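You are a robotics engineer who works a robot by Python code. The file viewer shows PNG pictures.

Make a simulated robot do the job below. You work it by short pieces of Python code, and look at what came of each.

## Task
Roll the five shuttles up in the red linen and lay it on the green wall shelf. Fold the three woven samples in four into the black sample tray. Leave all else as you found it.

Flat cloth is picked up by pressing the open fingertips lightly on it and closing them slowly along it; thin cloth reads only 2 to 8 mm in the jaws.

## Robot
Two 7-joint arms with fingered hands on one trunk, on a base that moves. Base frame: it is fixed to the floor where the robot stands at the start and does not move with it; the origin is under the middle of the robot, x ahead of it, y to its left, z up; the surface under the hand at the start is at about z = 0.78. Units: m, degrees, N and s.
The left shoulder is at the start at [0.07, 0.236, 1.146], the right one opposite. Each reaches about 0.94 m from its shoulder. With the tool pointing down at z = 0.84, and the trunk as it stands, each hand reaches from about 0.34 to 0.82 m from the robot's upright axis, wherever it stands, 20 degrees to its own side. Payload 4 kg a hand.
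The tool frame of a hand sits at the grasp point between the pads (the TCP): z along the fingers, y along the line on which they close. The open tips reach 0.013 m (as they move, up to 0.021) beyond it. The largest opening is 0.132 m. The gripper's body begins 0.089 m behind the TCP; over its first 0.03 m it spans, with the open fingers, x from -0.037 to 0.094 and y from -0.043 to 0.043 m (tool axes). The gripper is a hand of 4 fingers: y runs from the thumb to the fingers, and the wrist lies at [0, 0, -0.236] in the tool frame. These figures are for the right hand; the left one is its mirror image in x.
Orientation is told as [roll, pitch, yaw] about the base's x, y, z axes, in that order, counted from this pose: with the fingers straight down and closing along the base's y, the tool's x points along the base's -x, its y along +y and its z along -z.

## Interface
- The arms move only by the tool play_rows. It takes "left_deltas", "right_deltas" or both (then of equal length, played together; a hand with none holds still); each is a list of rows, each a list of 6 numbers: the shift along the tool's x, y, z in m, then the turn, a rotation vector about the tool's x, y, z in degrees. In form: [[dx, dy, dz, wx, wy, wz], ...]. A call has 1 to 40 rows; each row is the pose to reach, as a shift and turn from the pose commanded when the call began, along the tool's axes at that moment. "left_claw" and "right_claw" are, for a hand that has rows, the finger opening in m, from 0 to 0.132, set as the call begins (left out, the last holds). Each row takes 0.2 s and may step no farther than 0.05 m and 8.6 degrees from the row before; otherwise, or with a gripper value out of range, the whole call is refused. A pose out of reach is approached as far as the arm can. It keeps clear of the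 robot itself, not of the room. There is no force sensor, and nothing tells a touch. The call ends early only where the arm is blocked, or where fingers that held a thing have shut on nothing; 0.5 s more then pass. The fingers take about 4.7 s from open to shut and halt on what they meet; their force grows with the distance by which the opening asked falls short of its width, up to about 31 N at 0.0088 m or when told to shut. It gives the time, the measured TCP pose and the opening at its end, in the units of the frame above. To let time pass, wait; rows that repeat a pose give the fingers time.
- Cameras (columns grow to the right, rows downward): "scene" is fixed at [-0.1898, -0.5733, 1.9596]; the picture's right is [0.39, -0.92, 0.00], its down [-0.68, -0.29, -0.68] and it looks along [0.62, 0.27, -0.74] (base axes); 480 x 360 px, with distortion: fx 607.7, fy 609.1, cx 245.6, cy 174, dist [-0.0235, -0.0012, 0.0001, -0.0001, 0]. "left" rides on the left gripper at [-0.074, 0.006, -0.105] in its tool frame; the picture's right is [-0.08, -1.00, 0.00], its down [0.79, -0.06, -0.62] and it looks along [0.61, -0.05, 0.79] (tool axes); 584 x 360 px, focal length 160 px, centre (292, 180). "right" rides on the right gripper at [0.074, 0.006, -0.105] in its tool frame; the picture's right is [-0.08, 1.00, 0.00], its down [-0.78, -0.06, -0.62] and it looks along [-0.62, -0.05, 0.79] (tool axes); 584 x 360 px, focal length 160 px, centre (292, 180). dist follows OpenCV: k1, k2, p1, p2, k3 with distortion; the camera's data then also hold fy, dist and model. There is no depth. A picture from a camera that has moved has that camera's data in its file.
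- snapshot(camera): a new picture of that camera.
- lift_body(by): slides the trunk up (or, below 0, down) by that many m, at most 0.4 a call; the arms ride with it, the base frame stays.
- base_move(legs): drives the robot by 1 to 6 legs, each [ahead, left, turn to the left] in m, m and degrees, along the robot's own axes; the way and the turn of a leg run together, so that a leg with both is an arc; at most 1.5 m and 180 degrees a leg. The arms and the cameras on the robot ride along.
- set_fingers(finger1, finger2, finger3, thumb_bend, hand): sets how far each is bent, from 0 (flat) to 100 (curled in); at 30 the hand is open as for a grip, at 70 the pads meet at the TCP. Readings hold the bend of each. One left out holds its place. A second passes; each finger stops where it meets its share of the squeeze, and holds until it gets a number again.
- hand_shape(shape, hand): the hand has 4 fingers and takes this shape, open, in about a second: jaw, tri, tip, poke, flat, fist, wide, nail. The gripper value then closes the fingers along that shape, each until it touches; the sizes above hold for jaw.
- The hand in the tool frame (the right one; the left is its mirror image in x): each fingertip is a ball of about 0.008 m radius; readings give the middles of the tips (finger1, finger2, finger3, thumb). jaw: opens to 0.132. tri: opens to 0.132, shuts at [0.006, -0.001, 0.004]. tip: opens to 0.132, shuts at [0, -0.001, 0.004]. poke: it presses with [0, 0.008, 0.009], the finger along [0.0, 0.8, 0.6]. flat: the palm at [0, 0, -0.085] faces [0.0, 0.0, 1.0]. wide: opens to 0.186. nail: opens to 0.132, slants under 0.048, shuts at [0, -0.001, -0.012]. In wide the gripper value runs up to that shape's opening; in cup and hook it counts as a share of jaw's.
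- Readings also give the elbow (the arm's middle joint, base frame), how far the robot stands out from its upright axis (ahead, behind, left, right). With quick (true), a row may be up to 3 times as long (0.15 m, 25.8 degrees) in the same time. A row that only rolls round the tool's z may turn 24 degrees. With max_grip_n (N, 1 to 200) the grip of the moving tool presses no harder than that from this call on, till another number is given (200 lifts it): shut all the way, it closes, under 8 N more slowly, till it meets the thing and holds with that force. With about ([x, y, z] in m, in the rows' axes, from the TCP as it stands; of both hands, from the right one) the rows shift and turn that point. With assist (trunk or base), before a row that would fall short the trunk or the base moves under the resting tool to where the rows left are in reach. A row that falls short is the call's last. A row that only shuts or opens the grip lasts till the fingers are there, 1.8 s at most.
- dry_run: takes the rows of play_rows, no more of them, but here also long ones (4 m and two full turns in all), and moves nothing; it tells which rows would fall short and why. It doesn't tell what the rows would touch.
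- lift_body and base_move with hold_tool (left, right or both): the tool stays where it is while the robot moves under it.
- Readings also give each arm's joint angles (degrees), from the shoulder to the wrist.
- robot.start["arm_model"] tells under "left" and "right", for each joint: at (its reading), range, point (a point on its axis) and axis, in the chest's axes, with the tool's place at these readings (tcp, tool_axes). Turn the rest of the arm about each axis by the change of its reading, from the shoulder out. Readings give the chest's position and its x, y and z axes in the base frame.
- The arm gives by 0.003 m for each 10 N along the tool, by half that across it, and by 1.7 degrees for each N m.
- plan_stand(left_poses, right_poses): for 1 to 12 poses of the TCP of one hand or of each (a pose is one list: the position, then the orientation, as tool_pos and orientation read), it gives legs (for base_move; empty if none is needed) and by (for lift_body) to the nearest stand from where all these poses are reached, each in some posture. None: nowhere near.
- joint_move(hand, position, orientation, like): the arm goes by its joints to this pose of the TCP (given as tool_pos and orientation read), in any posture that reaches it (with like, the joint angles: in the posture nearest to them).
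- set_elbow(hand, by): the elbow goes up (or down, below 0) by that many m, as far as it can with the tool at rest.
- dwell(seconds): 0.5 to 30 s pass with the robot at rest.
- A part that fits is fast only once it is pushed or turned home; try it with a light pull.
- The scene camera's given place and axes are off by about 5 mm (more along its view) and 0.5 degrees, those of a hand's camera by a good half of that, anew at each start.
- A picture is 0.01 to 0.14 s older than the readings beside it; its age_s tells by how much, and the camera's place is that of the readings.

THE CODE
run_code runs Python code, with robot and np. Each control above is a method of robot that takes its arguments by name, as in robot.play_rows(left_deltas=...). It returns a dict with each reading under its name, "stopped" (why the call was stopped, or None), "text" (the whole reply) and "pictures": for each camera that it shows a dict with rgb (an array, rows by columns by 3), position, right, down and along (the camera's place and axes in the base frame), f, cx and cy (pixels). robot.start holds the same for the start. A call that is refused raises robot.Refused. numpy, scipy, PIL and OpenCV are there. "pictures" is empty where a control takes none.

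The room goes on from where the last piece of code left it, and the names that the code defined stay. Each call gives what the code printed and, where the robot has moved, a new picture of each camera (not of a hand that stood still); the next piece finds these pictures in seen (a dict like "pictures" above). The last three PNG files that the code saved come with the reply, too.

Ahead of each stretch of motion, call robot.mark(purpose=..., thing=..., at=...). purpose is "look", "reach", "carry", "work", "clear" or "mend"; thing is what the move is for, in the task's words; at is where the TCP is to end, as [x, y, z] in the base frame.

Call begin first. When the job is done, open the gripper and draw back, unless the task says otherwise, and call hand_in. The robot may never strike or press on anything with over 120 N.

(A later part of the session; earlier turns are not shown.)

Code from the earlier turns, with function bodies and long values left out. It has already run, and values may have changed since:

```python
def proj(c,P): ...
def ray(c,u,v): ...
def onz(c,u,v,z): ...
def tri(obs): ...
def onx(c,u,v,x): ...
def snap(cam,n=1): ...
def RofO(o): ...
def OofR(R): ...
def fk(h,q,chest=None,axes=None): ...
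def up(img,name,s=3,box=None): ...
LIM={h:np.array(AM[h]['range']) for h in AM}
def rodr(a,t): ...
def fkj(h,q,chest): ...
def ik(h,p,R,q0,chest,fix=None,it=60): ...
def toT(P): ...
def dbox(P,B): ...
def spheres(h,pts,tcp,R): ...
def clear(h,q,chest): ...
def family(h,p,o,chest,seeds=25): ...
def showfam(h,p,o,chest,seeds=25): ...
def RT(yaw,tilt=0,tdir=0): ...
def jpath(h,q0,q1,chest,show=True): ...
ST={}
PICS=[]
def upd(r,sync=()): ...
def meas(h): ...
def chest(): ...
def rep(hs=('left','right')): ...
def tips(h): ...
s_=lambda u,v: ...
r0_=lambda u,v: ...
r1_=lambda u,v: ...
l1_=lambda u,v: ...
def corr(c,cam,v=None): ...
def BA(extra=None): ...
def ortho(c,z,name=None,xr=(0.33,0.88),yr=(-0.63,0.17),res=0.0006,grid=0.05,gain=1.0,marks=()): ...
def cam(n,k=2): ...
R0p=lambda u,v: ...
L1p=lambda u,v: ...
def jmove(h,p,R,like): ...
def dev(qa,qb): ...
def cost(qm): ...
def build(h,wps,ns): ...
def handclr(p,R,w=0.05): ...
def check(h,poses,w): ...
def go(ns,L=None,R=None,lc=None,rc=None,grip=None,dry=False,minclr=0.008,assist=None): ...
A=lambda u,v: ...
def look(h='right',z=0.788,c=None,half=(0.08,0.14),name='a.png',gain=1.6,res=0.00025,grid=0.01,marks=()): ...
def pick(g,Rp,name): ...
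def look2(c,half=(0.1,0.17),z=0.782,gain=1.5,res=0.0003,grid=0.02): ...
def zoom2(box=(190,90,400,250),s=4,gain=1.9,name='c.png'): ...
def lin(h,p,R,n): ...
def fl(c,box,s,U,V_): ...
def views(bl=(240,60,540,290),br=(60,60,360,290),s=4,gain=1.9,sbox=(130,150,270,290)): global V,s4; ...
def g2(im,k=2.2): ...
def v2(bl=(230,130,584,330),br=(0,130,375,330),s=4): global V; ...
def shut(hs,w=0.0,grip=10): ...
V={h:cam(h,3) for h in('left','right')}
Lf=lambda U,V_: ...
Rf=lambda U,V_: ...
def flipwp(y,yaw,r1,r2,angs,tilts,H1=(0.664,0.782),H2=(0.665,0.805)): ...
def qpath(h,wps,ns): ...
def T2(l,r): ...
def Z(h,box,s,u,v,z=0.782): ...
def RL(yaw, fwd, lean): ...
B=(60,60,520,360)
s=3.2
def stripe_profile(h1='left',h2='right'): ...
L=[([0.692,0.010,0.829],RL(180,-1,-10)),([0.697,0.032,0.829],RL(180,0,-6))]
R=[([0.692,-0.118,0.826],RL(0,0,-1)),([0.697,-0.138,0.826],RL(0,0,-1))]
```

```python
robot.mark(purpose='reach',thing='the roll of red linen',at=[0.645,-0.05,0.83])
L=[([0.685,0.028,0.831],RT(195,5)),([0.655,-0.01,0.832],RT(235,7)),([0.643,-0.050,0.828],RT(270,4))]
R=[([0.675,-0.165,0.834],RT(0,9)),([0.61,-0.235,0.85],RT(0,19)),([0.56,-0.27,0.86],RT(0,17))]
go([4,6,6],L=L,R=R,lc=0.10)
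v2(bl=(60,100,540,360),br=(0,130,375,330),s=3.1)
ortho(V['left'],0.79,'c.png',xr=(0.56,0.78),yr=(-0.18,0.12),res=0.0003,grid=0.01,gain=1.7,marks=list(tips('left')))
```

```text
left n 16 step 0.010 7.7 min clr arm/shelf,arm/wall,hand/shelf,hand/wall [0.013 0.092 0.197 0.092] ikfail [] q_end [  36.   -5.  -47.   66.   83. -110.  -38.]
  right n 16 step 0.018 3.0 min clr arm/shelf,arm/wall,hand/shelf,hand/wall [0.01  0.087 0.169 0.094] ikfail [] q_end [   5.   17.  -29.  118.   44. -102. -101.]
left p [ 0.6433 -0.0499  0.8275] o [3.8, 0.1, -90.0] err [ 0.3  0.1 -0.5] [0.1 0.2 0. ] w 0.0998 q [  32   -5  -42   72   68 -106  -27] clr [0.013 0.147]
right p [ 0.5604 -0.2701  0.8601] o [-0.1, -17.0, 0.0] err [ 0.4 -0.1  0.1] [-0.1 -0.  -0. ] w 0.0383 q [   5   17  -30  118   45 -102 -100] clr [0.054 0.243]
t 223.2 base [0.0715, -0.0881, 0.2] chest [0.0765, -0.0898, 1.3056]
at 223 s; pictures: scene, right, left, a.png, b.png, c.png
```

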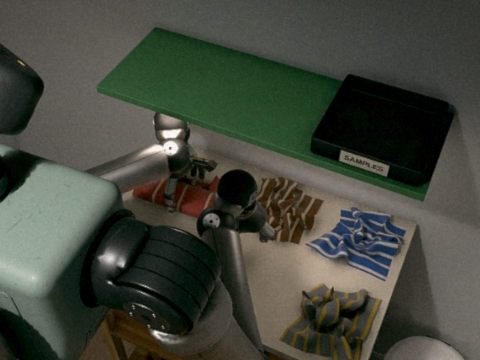

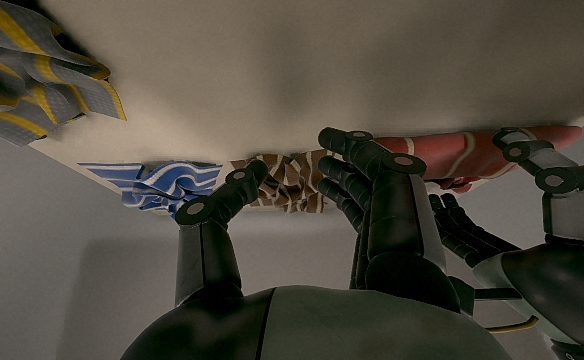

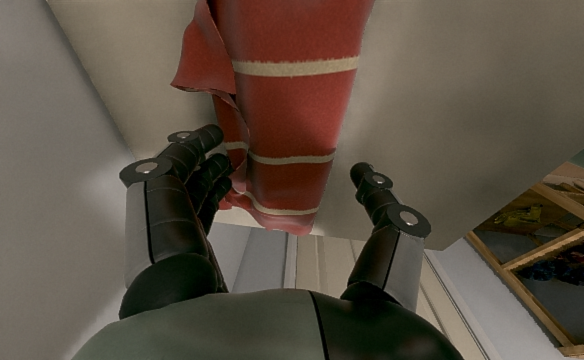

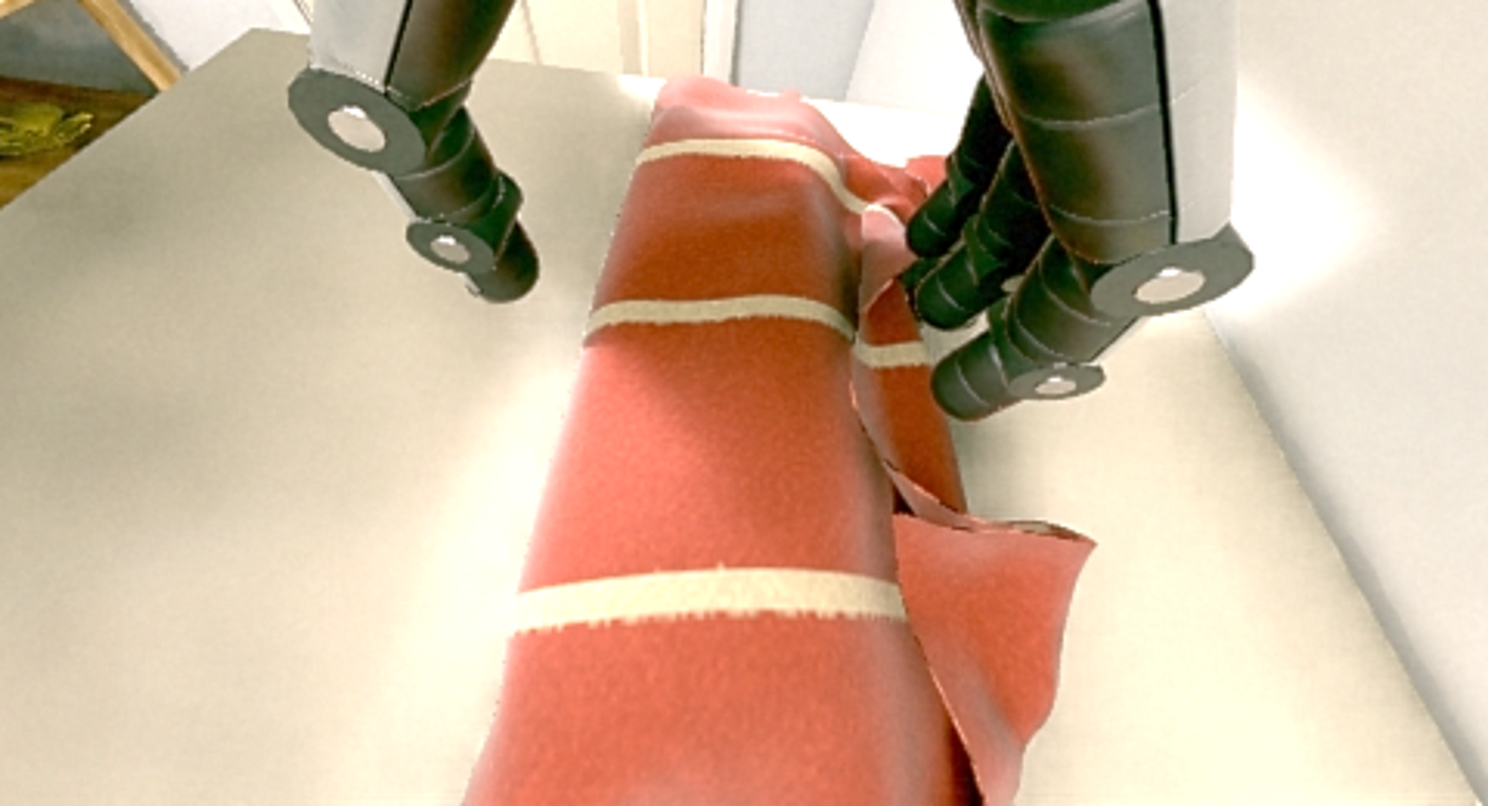

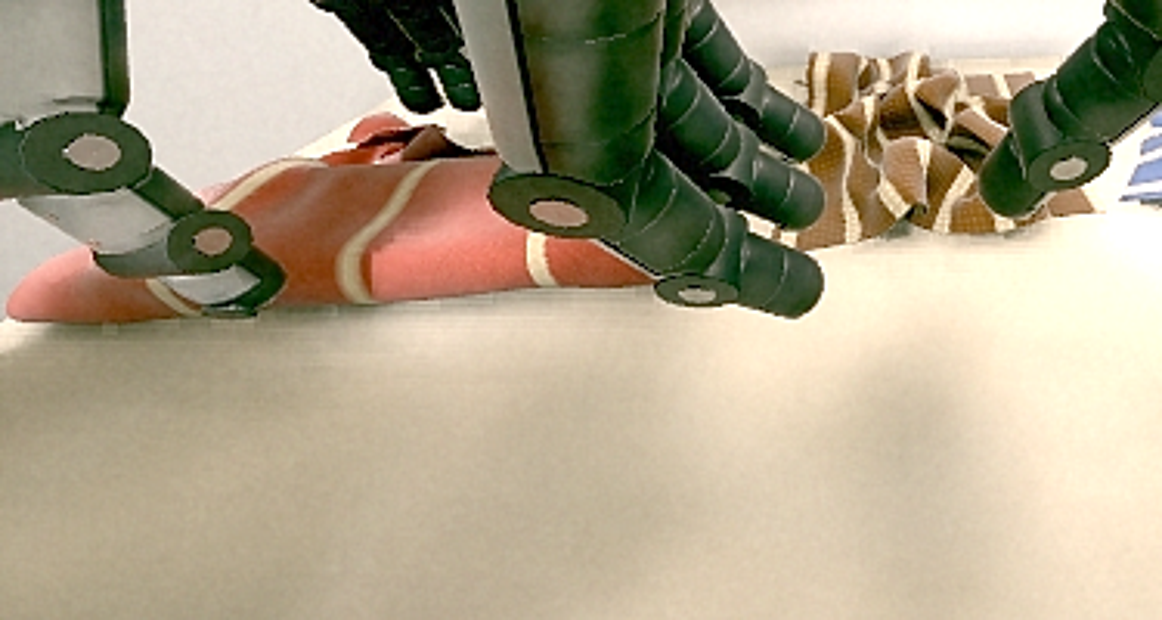

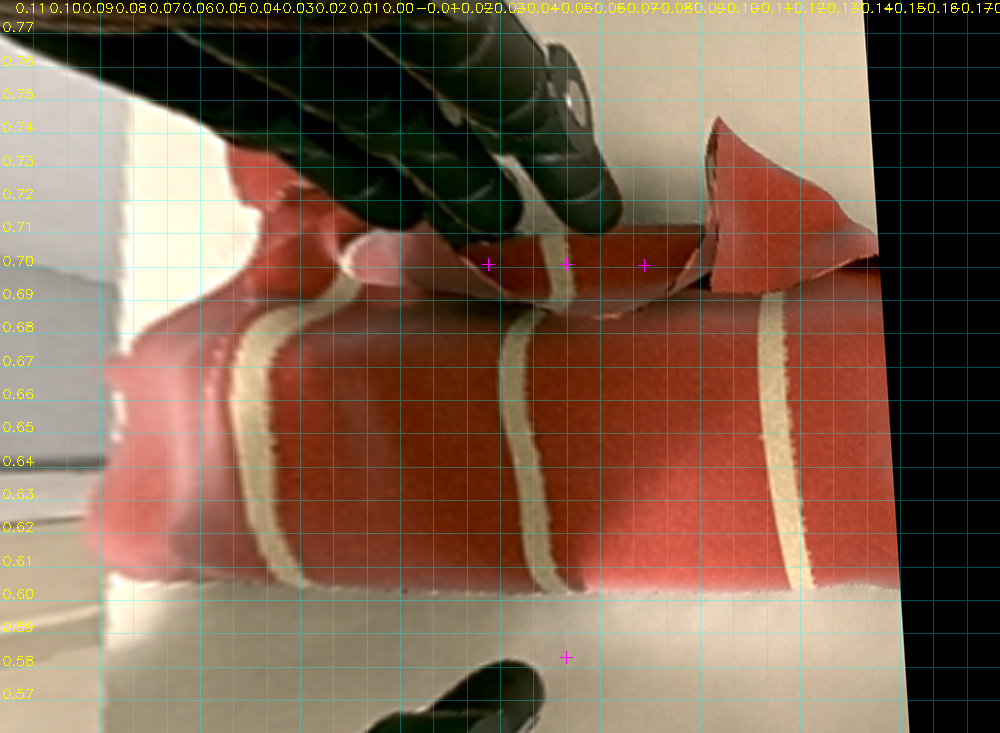

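```python
print([list(p.keys()) for p in PICS[-3:]])
Pl=corr(dict(PICS[-2]['left']),'left'); Pr=corr(dict(PICS[-2]['right']),'right')
print(Pl['position'],Pr['position'],V['left']['position'])
up(g2(Pl['rgb'],2.8)[::-1,::-1],'a.png',8,(260,160,450,260))
up(g2(Pr['rgb'],2.8)[::-1,::-1],'b.png',6,(90,150,350,260))
V3=cam('left',4)
up(g2(V3['rgb'],2.4)[::-1,::-1],'c.png',6,(290,110,440,360))
```

```text
[['scene', 'right', 'left']]
Traceback (most recent call last):
  File "code110", line 2, in <module>
    Pl=corr(dict(PICS[-2]['left']),'left'); Pr=corr(dict(PICS[-2]['right']),'right')
                 ~~~~^^^^
IndexError: list index out of range
at 223 s; pictures: none, as the robot has not moved
```

```python
def camat(h,p,o):
    c=dict(V[h]); p0,R0_=meas(h); R1=RofO(o); M=R1@R0_.T
    c['position']=np.array(p)+M@(np.array(c['position'])-p0)
    for k in('right','down','along'): c[k]=M@np.array(c[k])
    return c
Pl=camat('left',[0.6976,0.032,0.8288],[6.2,0,-179.9]); Pr=camat('right',[0.697,-0.1372,0.8257],[-1.1,-0.2,0])
Bn=(60,100,540,360)
def T3(*obs):
    p,e=tri(list(obs)); return p.round(4),np.round(e,4)
print('tongue edge at stripe',T3(fl(Pr,B,3.2,452,527),fl(V['left'],Bn,3.1,858,351)))
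print('left wave apex',T3(fl(Pr,B,3.2,320,447),fl(V['left'],Bn,3.1,893,280)), T3(fl(Pr,B,3.2,320,447),fl(V['left'],Bn,3.1,893,280),fl(V['right'],(0,130),3.1,440,127)))
print('stripe1 edge',T3(fl(Pr,B,3.2,238,505),fl(V['left'],Bn,3.1,872,208)),T3(fl(Pl,B,3.2,765,487),fl(V['left'],Bn,3.1,872,208)))
V3=cam('left',4)
up(g2(V3['rgb'],2.4)[::-1,::-1],'c.png',6,(290,110,440,360))
up(g2(cam('right',4)['rgb'],2.6)[::-1,::-1],'b.png',10,(70,140,200,220))
```

```text
tongue edge at stripe (array([ 0.6877, -0.0514,  0.7903]), array([0.0035, 0.0035]))
left wave apex (array([ 0.6733, -0.0663,  0.8563]), array([0.0008, 0.0008])) (array([ 0.6991, -0.0308,  0.8095]), array([0.0057, 0.0041, 0.0037]))
stripe1 edge (array([0.6978, 0.0087, 0.7934]), array([0.0027, 0.0027])) (array([0.7019, 0.0217, 0.7837]), array([0.0006, 0.0006]))
at 223 s; pictures: c.png, b.png
```

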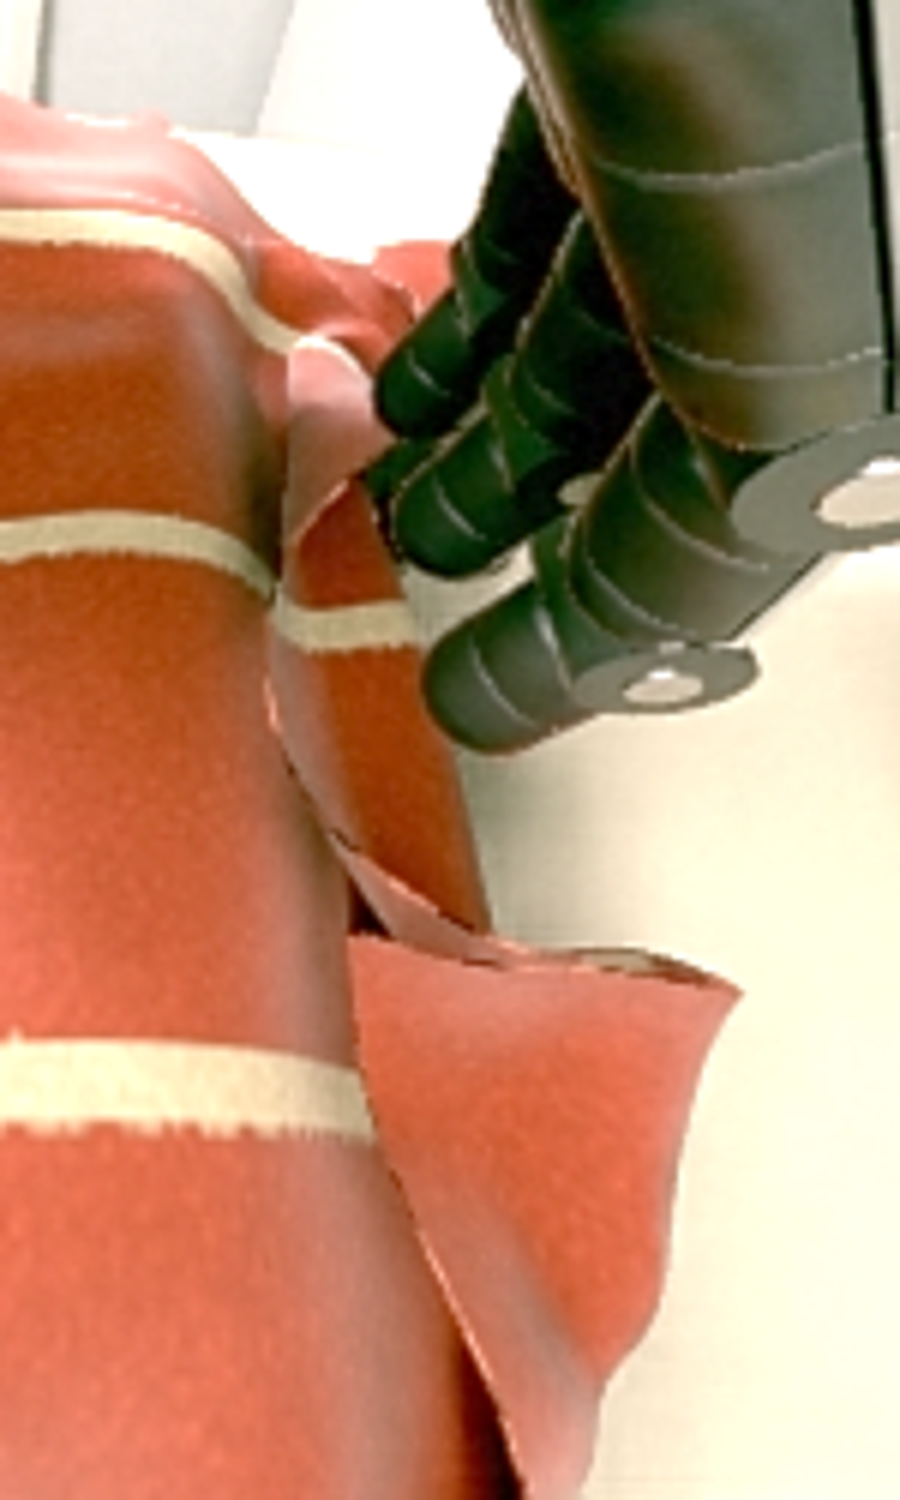

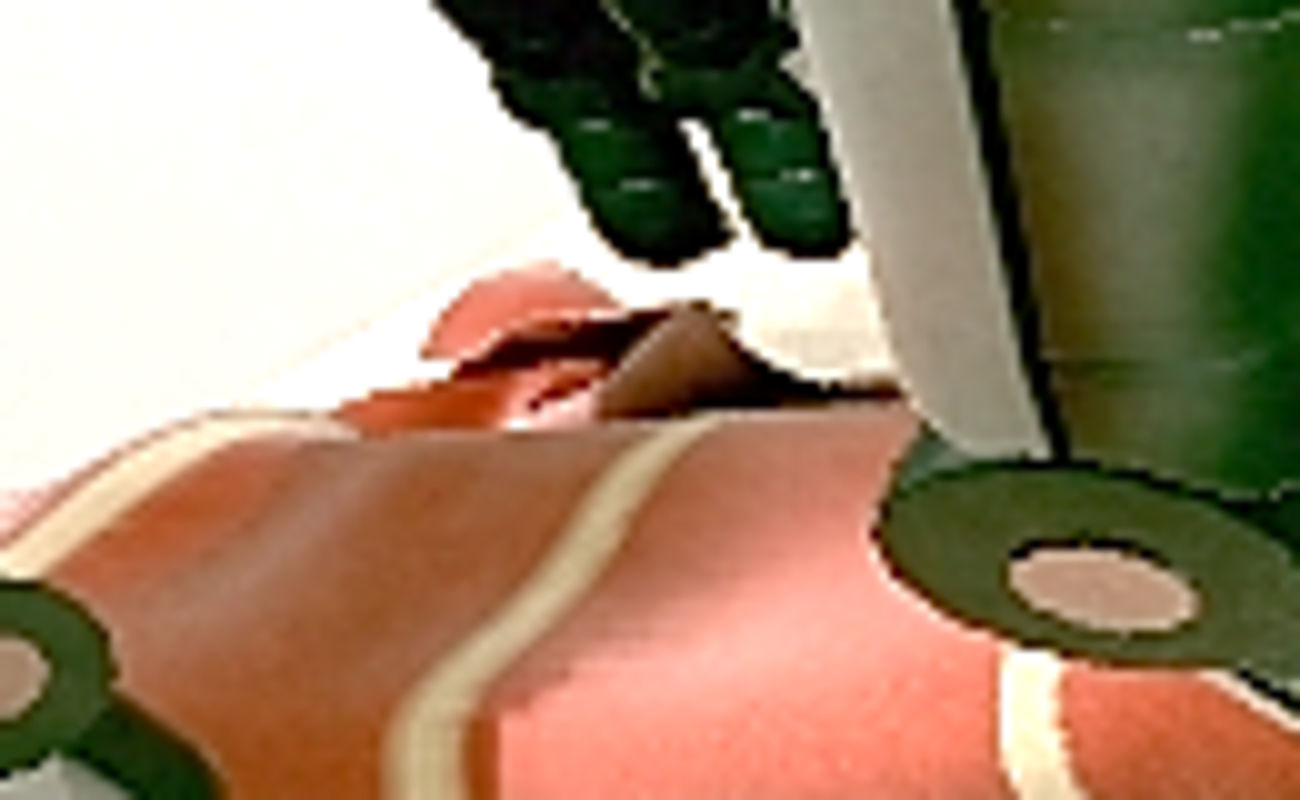

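```python
robot.mark(purpose='reach',thing='the roll of red linen',at=[0.635,-0.051,0.797])
go([4,2,3],L=[([0.630,-0.051,0.822],RT(270,1)),([0.632,-0.051,0.812],RT(270)),([0.636,-0.051,0.7975],RT(270))],lc=0.076)
print(tips('left'))
V3=cam('left',3)
up(g2(V3['rgb'],2.4)[::-1,::-1],'a.png',4.5,(190,110,460,360))
up(g2(cam('right',3)['rgb'],2.6)[::-1,::-1],'b.png',6,(0,120,240,240))
```

```text
left n 9 step 0.006 1.0 min clr arm/shelf,arm/wall,hand/shelf,hand/wall [0.017 0.147 0.205 0.119] ikfail [] q_end [  31.   -9.  -36.   65.   66. -102.  -30.]
left p [ 0.6366 -0.0505  0.7968] o [-0.3, 0.1, -90.0] err [ 0.6  0.5 -0.7] [0.1 0.3 0. ] w 0.0762 q [  30   -9  -36   65   65 -102  -29] clr [0.043 0.147]
t 225.2 base [0.0715, -0.0881, 0.2] chest [0.0765, -0.09, 1.3056]
[[ 0.68256952 -0.0728896   0.79082014]
 [ 0.68246796 -0.05118911  0.79055854]
 [ 0.68147373 -0.02769107  0.79170477]
 [ 0.58808129 -0.05069399  0.79335365]]
at 225 s; pictures: scene, left, a.png, b.png
```

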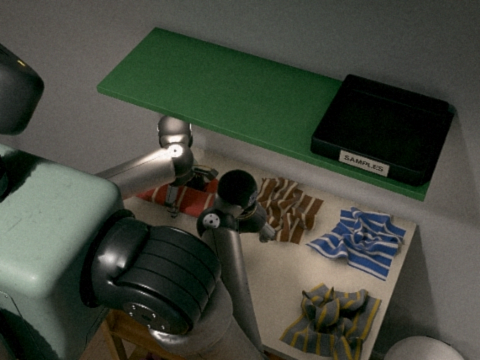

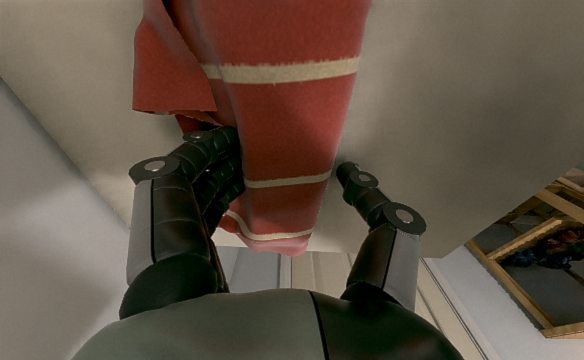

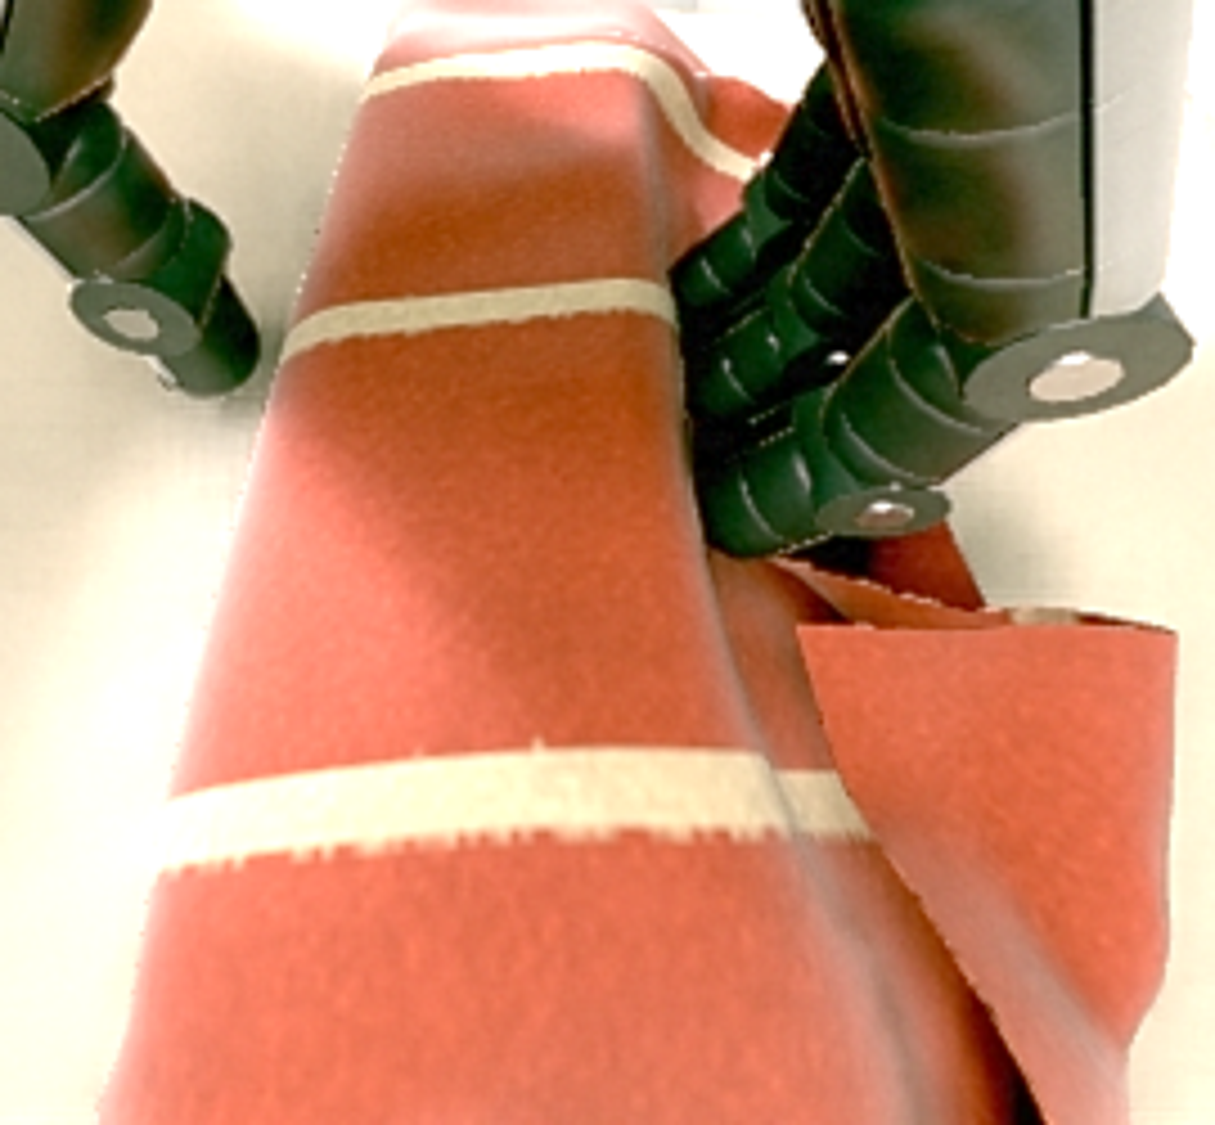

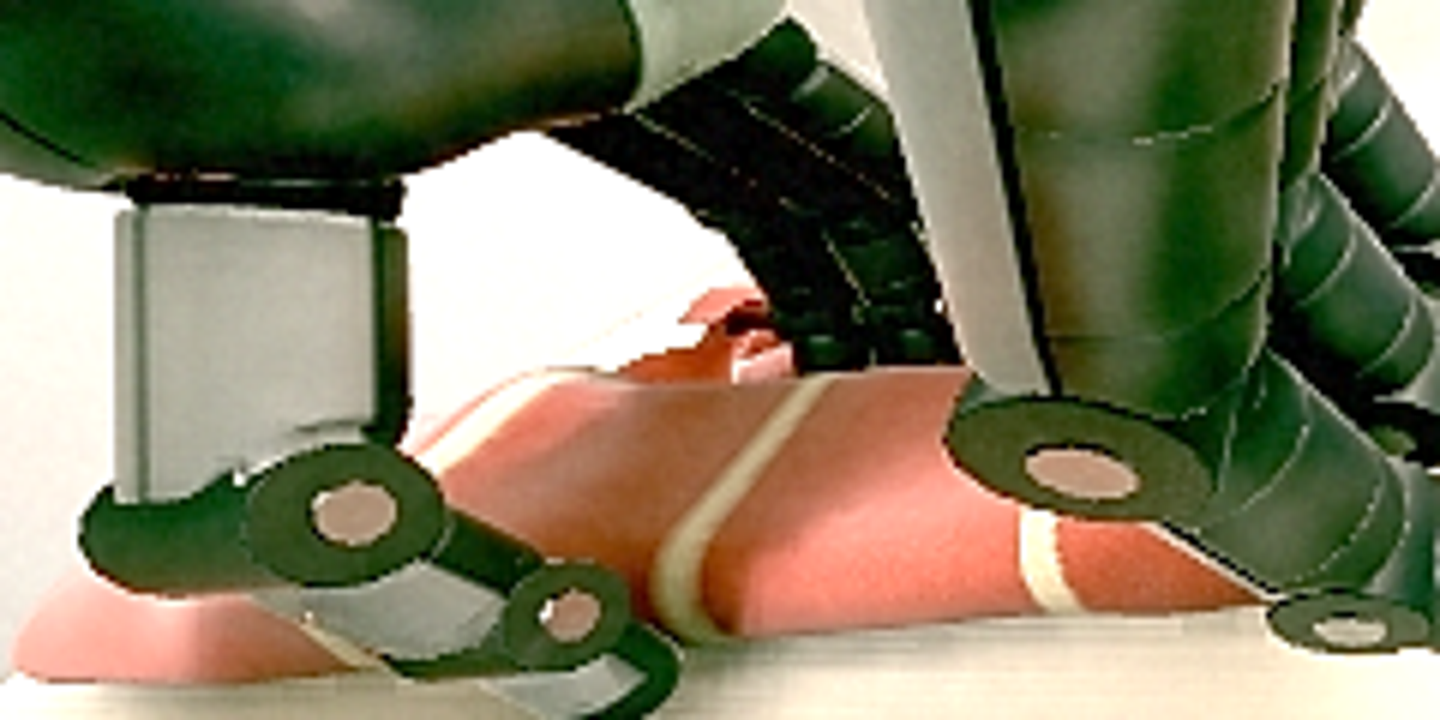

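```python
robot.mark(purpose='work',thing='the roll of red linen',at=[0.636,-0.051,0.797])
shut(['left'],0.045,grip=10)
V3=cam('left',3)
up(g2(V3['rgb'],2.4)[::-1,::-1],'a.png',4.5,(190,90,460,360))
up(g2(cam('right',3)['rgb'],2.6)[::-1,::-1],'b.png',6,(0,120,240,240))
up(cam('scene',3)['rgb']*1.6,'c.png',7,(110,130,270,270))
```

```text
left p [ 0.6366 -0.0509  0.7981] o [-0.1, 0.1, -89.9] err [0.6 0.1 0.6] [0.1 0.1 0.1] w 0.0578 q [  30   -9  -36   65   65 -102  -29] clr [0.042 0.148]
t 226.5 base [0.0715, -0.0881, 0.2] chest [0.0761, -0.09, 1.3056]
[[-0.0232, 0.0374, 0.0047], [-0.0002, 0.037, 0.0053], [0.0233, 0.0363, 0.0051], [0.0004, -0.0388, 0.0017]]
at 228 s; pictures: scene, left, a.png, b.png, c.png
```

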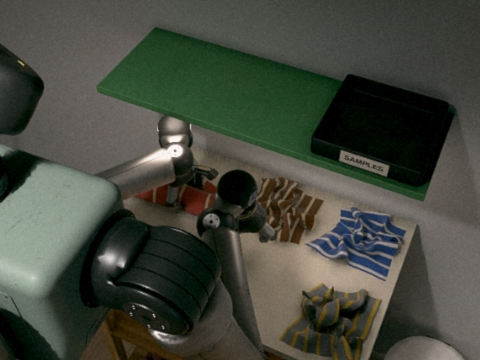

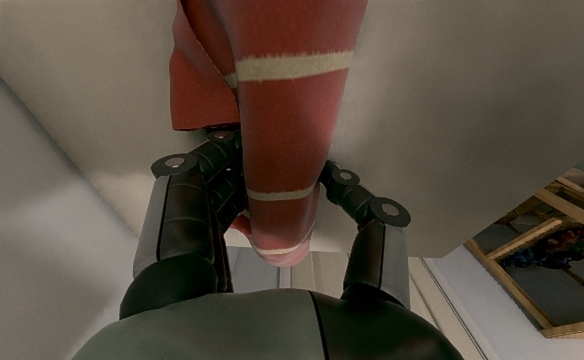

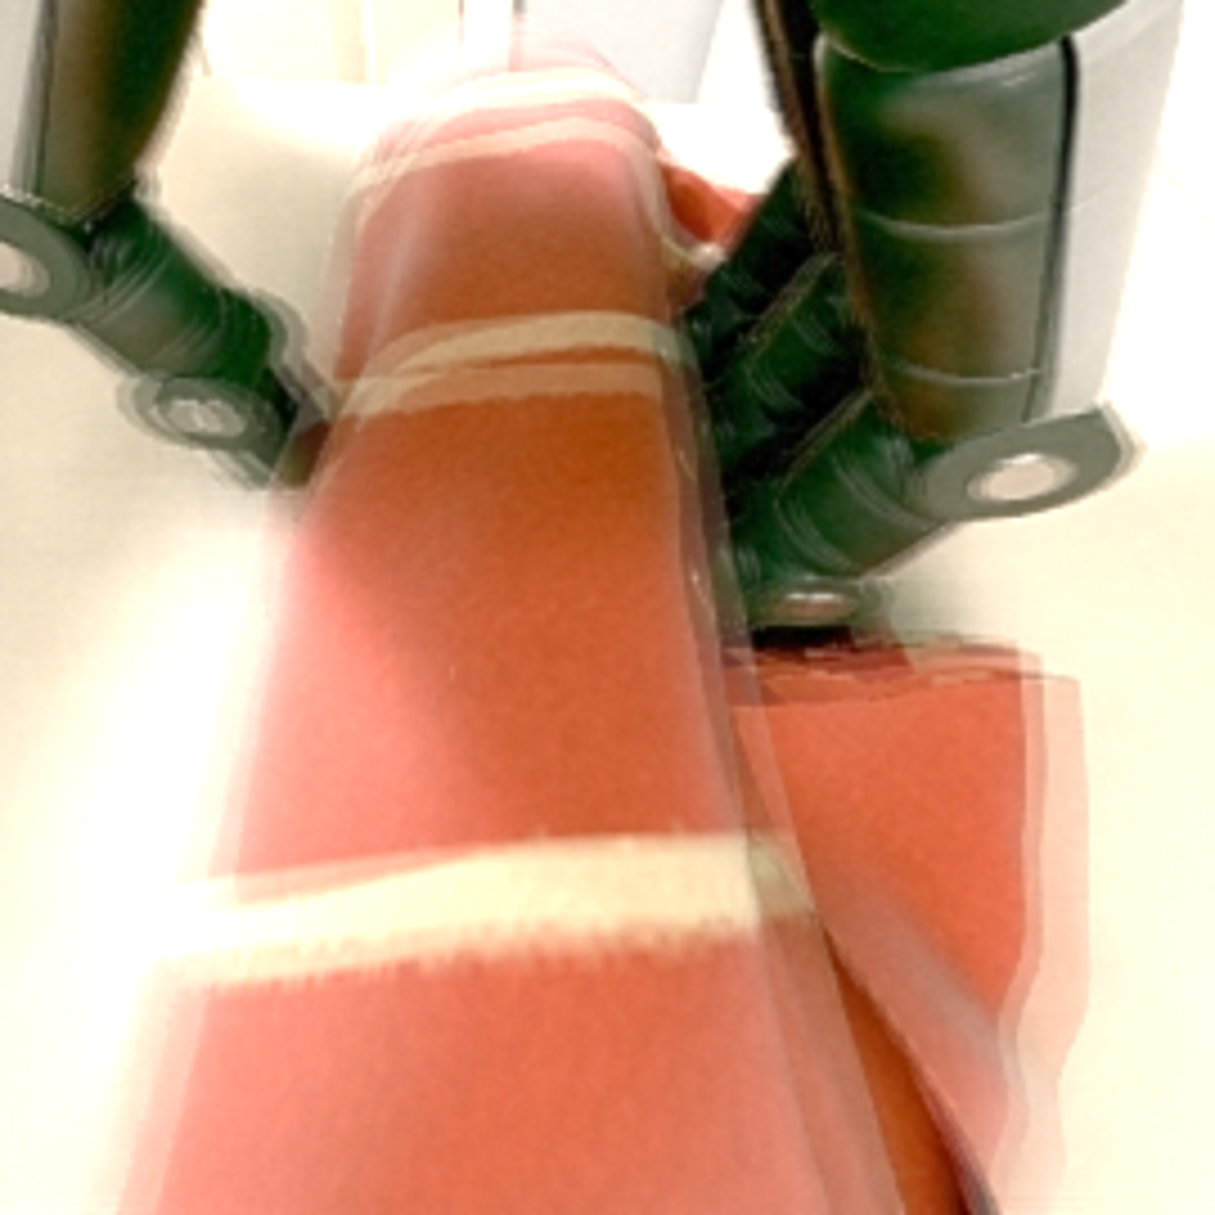

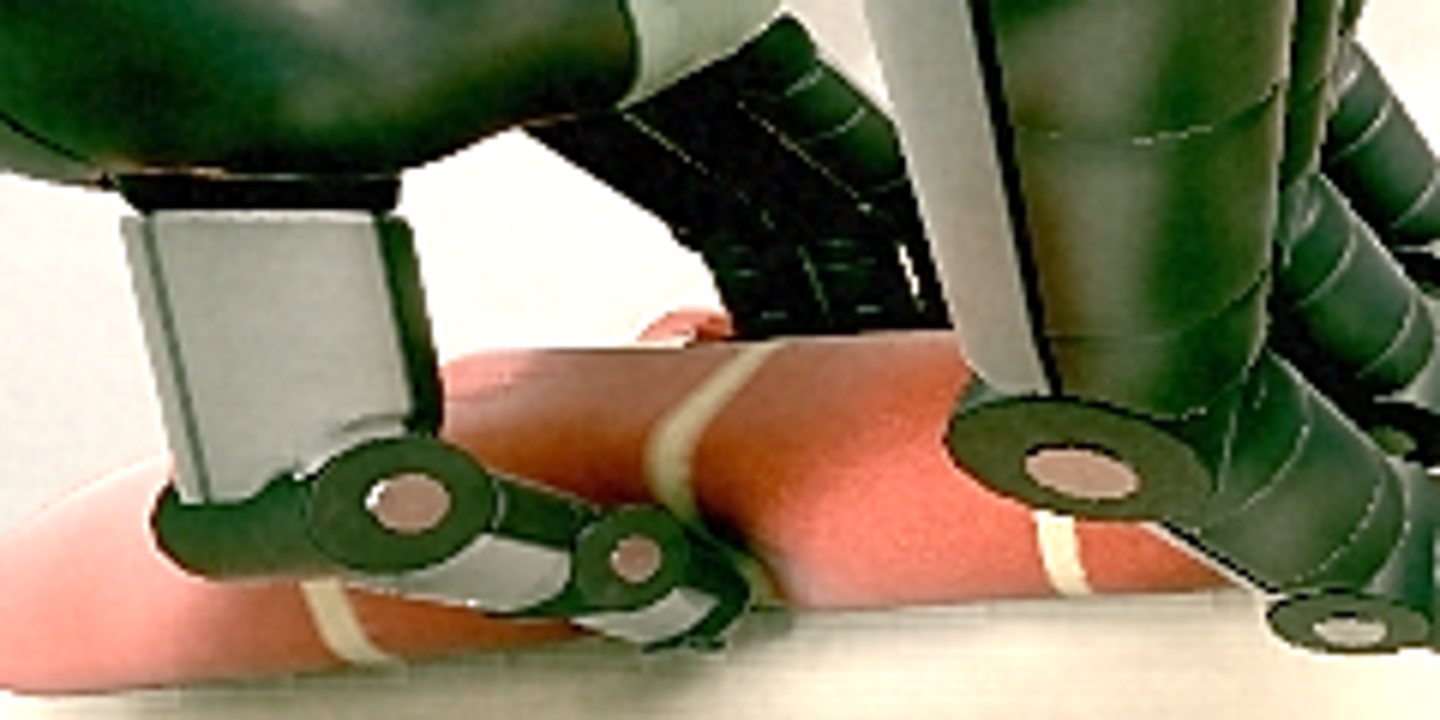

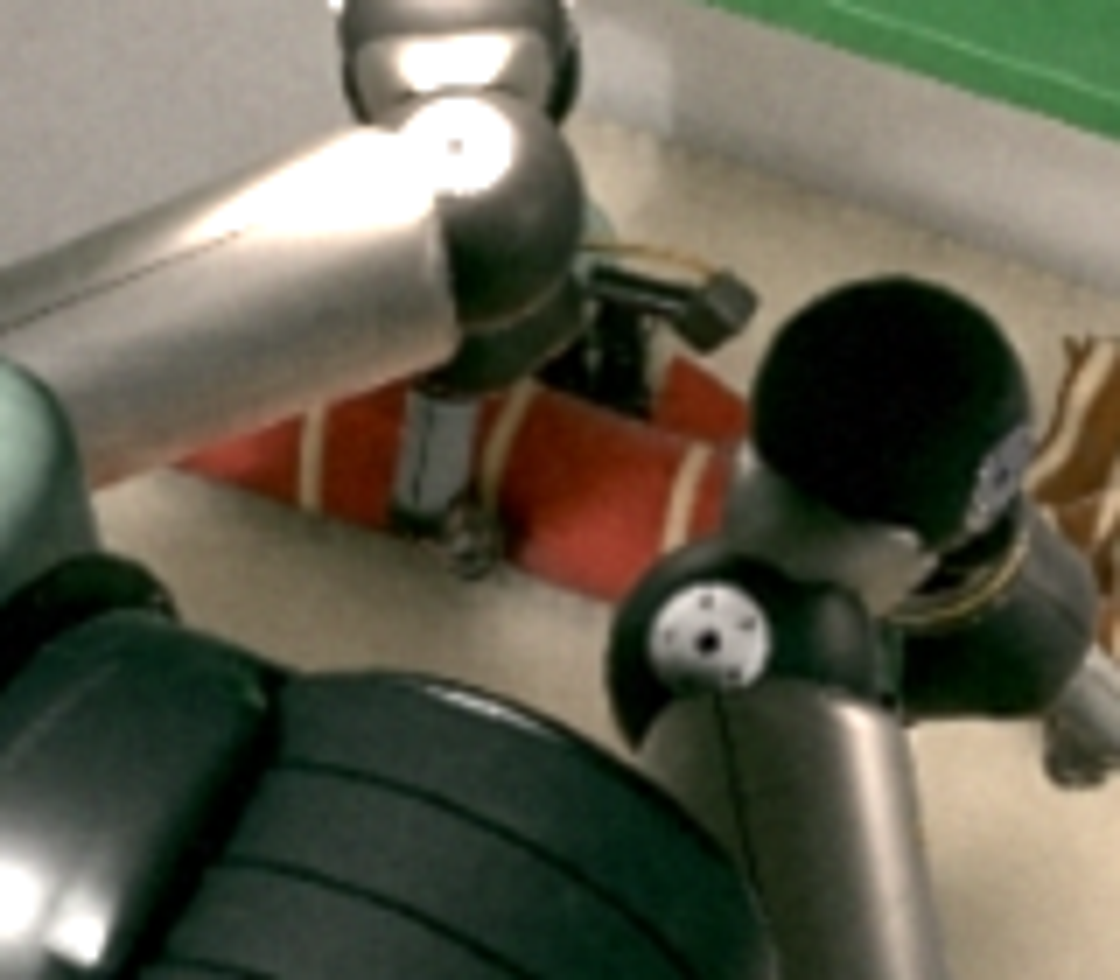

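```python
r=robot.snapshot(camera='left'); print({k:r[k] for k in r if k.startswith('left_') or k=='t'})
upd({k:v for k,v in r.items() if k!='pictures'})
V3=cam('left',3)
up(g2(V3['rgb'],2.2)[::-1,::-1],'a.png',4.5,(170,80,460,360))
```

```text
{}
at 228 s; pictures: a.png
```

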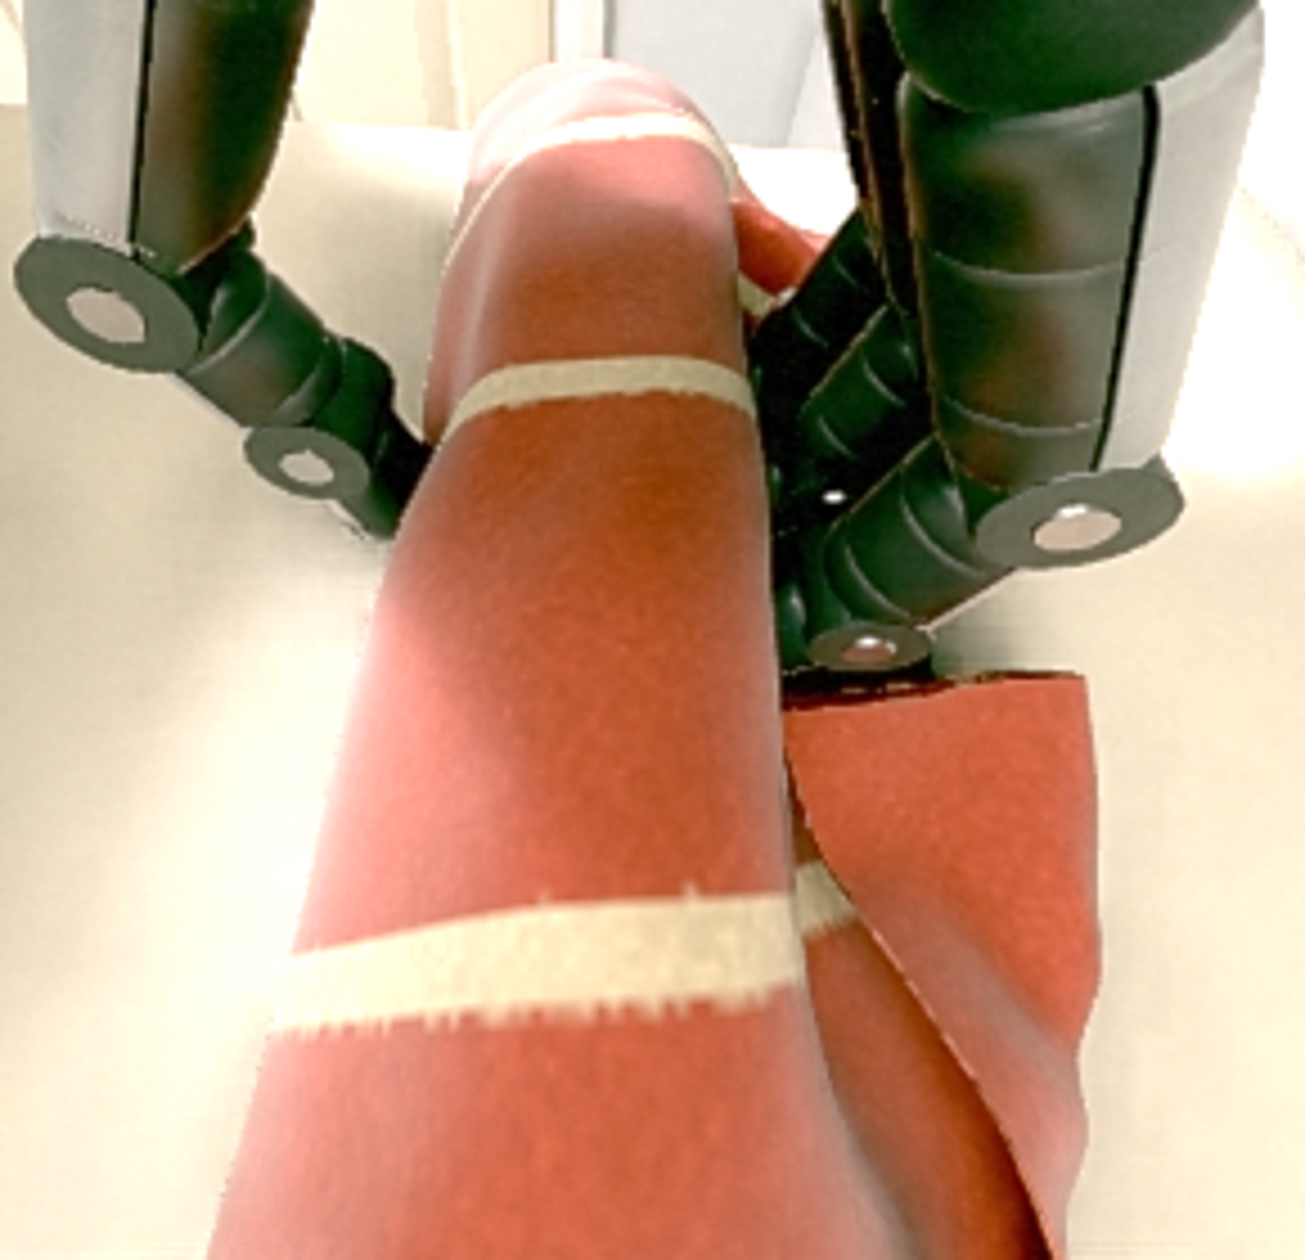

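```python
for ch in ([0.076,-0.09,1.46],):
    for tilt in (0,15,30):
        showfam('left',[0.69,-0.06,1.162],OofR(RT(270,tilt)),ch,seeds=24)
print(LIM['left'])
```

```text
left [0.69, -0.06, 1.162] [  0.   0. -90.] [0.076, -0.09, 1.46]
   [  98.    4. -103.   60.  -83.   13.  146.] elb [0.49 0.14 1.5 ] j5 [ 0.68 -0.07  1.47] [0.064 0.093]
   [ 106.    2. -120.   66.  -69.   27.  155.] elb [0.48 0.13 1.54] j5 [ 0.66 -0.08  1.47] [0.064 0.093]
left [0.69, -0.06, 1.162] [ 15.   0. -90.] [0.076, -0.09, 1.46]
   [ 95.  13. -97.  82. -80.  -8. 159.] elb [0.49 0.19 1.49] j5 [ 0.62 -0.06  1.47] [0.061 0.116]
   [ 96.  12. -98.  82. -79.  -7. 159.] elb [0.49 0.19 1.49] j5 [ 0.62 -0.06  1.47] [0.061 0.116]
left [0.69, -0.06, 1.162] [ 30.   0. -90.] [0.076, -0.09, 1.46]
   [  28.  -19.   -5.   97.  -69. -110.   73.] elb [0.33 0.03 1.19] j5 [0.57 0.01 1.33] [0.052 0.138]
   [  35.    5.  -45.  102.   31. -104.   14.] elb [0.36 0.16 1.19] j5 [ 0.52 -0.04  1.31] [0.052 0.138]
   [  35.    6.  -45.  102.   33. -105.   13.] elb [0.36 0.16 1.19] j5 [ 0.52 -0.04  1.31] [0.052 0.138]
   [ 92.  16. -95.  96. -79. -28. 168.] elb [0.48 0.22 1.47] j5 [ 0.57 -0.05  1.44] [0.052 0.138]
   [  96.   16. -101.   96.  -75.  -25.  169.] elb [0.48 0.21 1.49] j5 [ 0.56 -0.05  1.44] [0.052 0.138]
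   [ 124.   -2. -140.  102.  -40.   -5. -171.] elb [0.44 0.12 1.63] j5 [ 0.54 -0.06  1.44] [0.052 0.138]
   [ 127.   -6. -145.  102.  -34.   -3. -167.] elb [0.43 0.1  1.65] j5 [ 0.54 -0.06  1.44] [0.052 0.138]
[[ -66.  170.]
 [ -23.  147.]
 [-147.  147.]
 [   2.  144.]
 [ -84.   84.]
 [-115.  115.]
 [-172.  172.]]
at 228 s; pictures: none, as the robot has not moved
```

```python
for bx in (0.076,0.02,-0.03,-0.07):
  for by in (-0.09,-0.2):
    out=[]
    for tilt in (0,5,10,15,20):
        ch=np.array([bx,by,1.46]); best=None
        for q0 in ([45,0,-30,70,20,-100,0],[50,-5,-10,50,0,-100,20],[40,5,-45,90,30,-104,14]):
            q,ok=ik('left',np.array([0.70,-0.10,1.162]),RT(270,tilt),np.array(q0,float),ch,it=200)
            if ok and (best is None or q[5]>best[5]): best=q
        out.append((tilt,None if best is None else best.round(0).astype(int).tolist()))
    print(bx,by,out)
```

```text
0.076 -0.09 [(0, None), (5, None), (10, None), (15, [38, -12, -26, 86, 1, -112, 28]), (20, [36, -9, -29, 90, 1, -109, 30])]
0.076 -0.2 [(0, None), (5, None), (10, None), (15, None), (20, [30, -4, -17, 100, -3, -111, 20])]
0.02 -0.09 [(0, [57, -19, -12, 51, 1, -110, 21]), (5, [52, -17, -16, 59, 1, -109, 22]), (10, [49, -16, -19, 66, 1, -107, 24]), (15, [46, -14, -22, 72, 1, -105, 25]), (20, [43, -11, -25, 77, 1, -102, 27])]
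0.02 -0.2 [(0, None), (5, [48, -8, -12, 71, 6, -114, 9]), (10, [44, -8, -10, 77, -3, -112, 16]), (15, [41, -7, -12, 82, -3, -109, 17]), (20, [38, -5, -14, 87, -3, -106, 18])]
-0.03 -0.09 [(0, None), (5, [67, -20, -13, 32, 21, -96, 3]), (10, [60, -19, -19, 44, 23, -97, 3]), (15, [55, -17, -23, 53, 25, -97, 3]), (20, [52, -15, -26, 60, 26, -95, 4])]
-0.03 -0.2 [(0, [64, -11, -11, 40, 20, -105, -5]), (5, [58, -9, -14, 51, 22, -106, -5]), (10, [53, -9, -8, 61, -3, -104, 15]), (15, [49, -8, -10, 67, -3, -102, 16]), (20, [45, -6, -13, 73, -3, -99, 17])]
-0.07 -0.09 [(0, None), (5, None), (10, None), (15, [66, -20, -14, 32, 20, -86, 5]), (20, [60, -18, -19, 43, 22, -86, 4])]
-0.07 -0.2 [(0, None), (5, [71, -12, -6, 26, 17, -93, -3]), (10, [63, -11, -10, 41, 20, -95, -5]), (15, [58, -10, -13, 51, 21, -95, -5]), (20, [53, -9, -15, 58, 22, -93, -5])]
at 228 s; pictures: none, as the robot has not moved
```

```python
robot.mark(purpose='carry',thing='the roll of red linen',at=[0.575,-0.045,0.862])
go([3,6],L=[([0.630,-0.050,0.816],RT(270,2)),([0.575,-0.043,0.866],RT(270,17))])
print(ST['left_fingertips'])
v2(bl=(120,80,500,360),br=(0,100,300,300),s=4)
up(cam('scene',3)['rgb']*1.6,'c.png',7,(110,110,270,260))
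```

```text
left n 9 step 0.017 3.5 min clr arm/shelf,arm/wall,hand/shelf,hand/wall [0.01  0.149 0.159 0.143] ikfail [] q_end [  31.   14.  -67.  103.   74. -110.   -7.]
left p [ 0.5755 -0.0424  0.8657] o [17.1, -0.2, -90.0] err [ 0.5  0.6 -0.3] [-0.2 -0.1  0. ] w 0.0448 q [  27   14  -62  105   65 -106   -3] clr [0.046 0.236]
t 230.2 base [0.0715, -0.0881, 0.2] chest [0.0761, -0.0895, 1.3056]
[[-0.0228, 0.0302, 0.0054], [0.0001, 0.0294, 0.0053], [0.023, 0.0308, 0.0045], [-0.0001, -0.0318, 0.0041]]
at 230 s; pictures: scene, left, a.png, b.png, c.png
```

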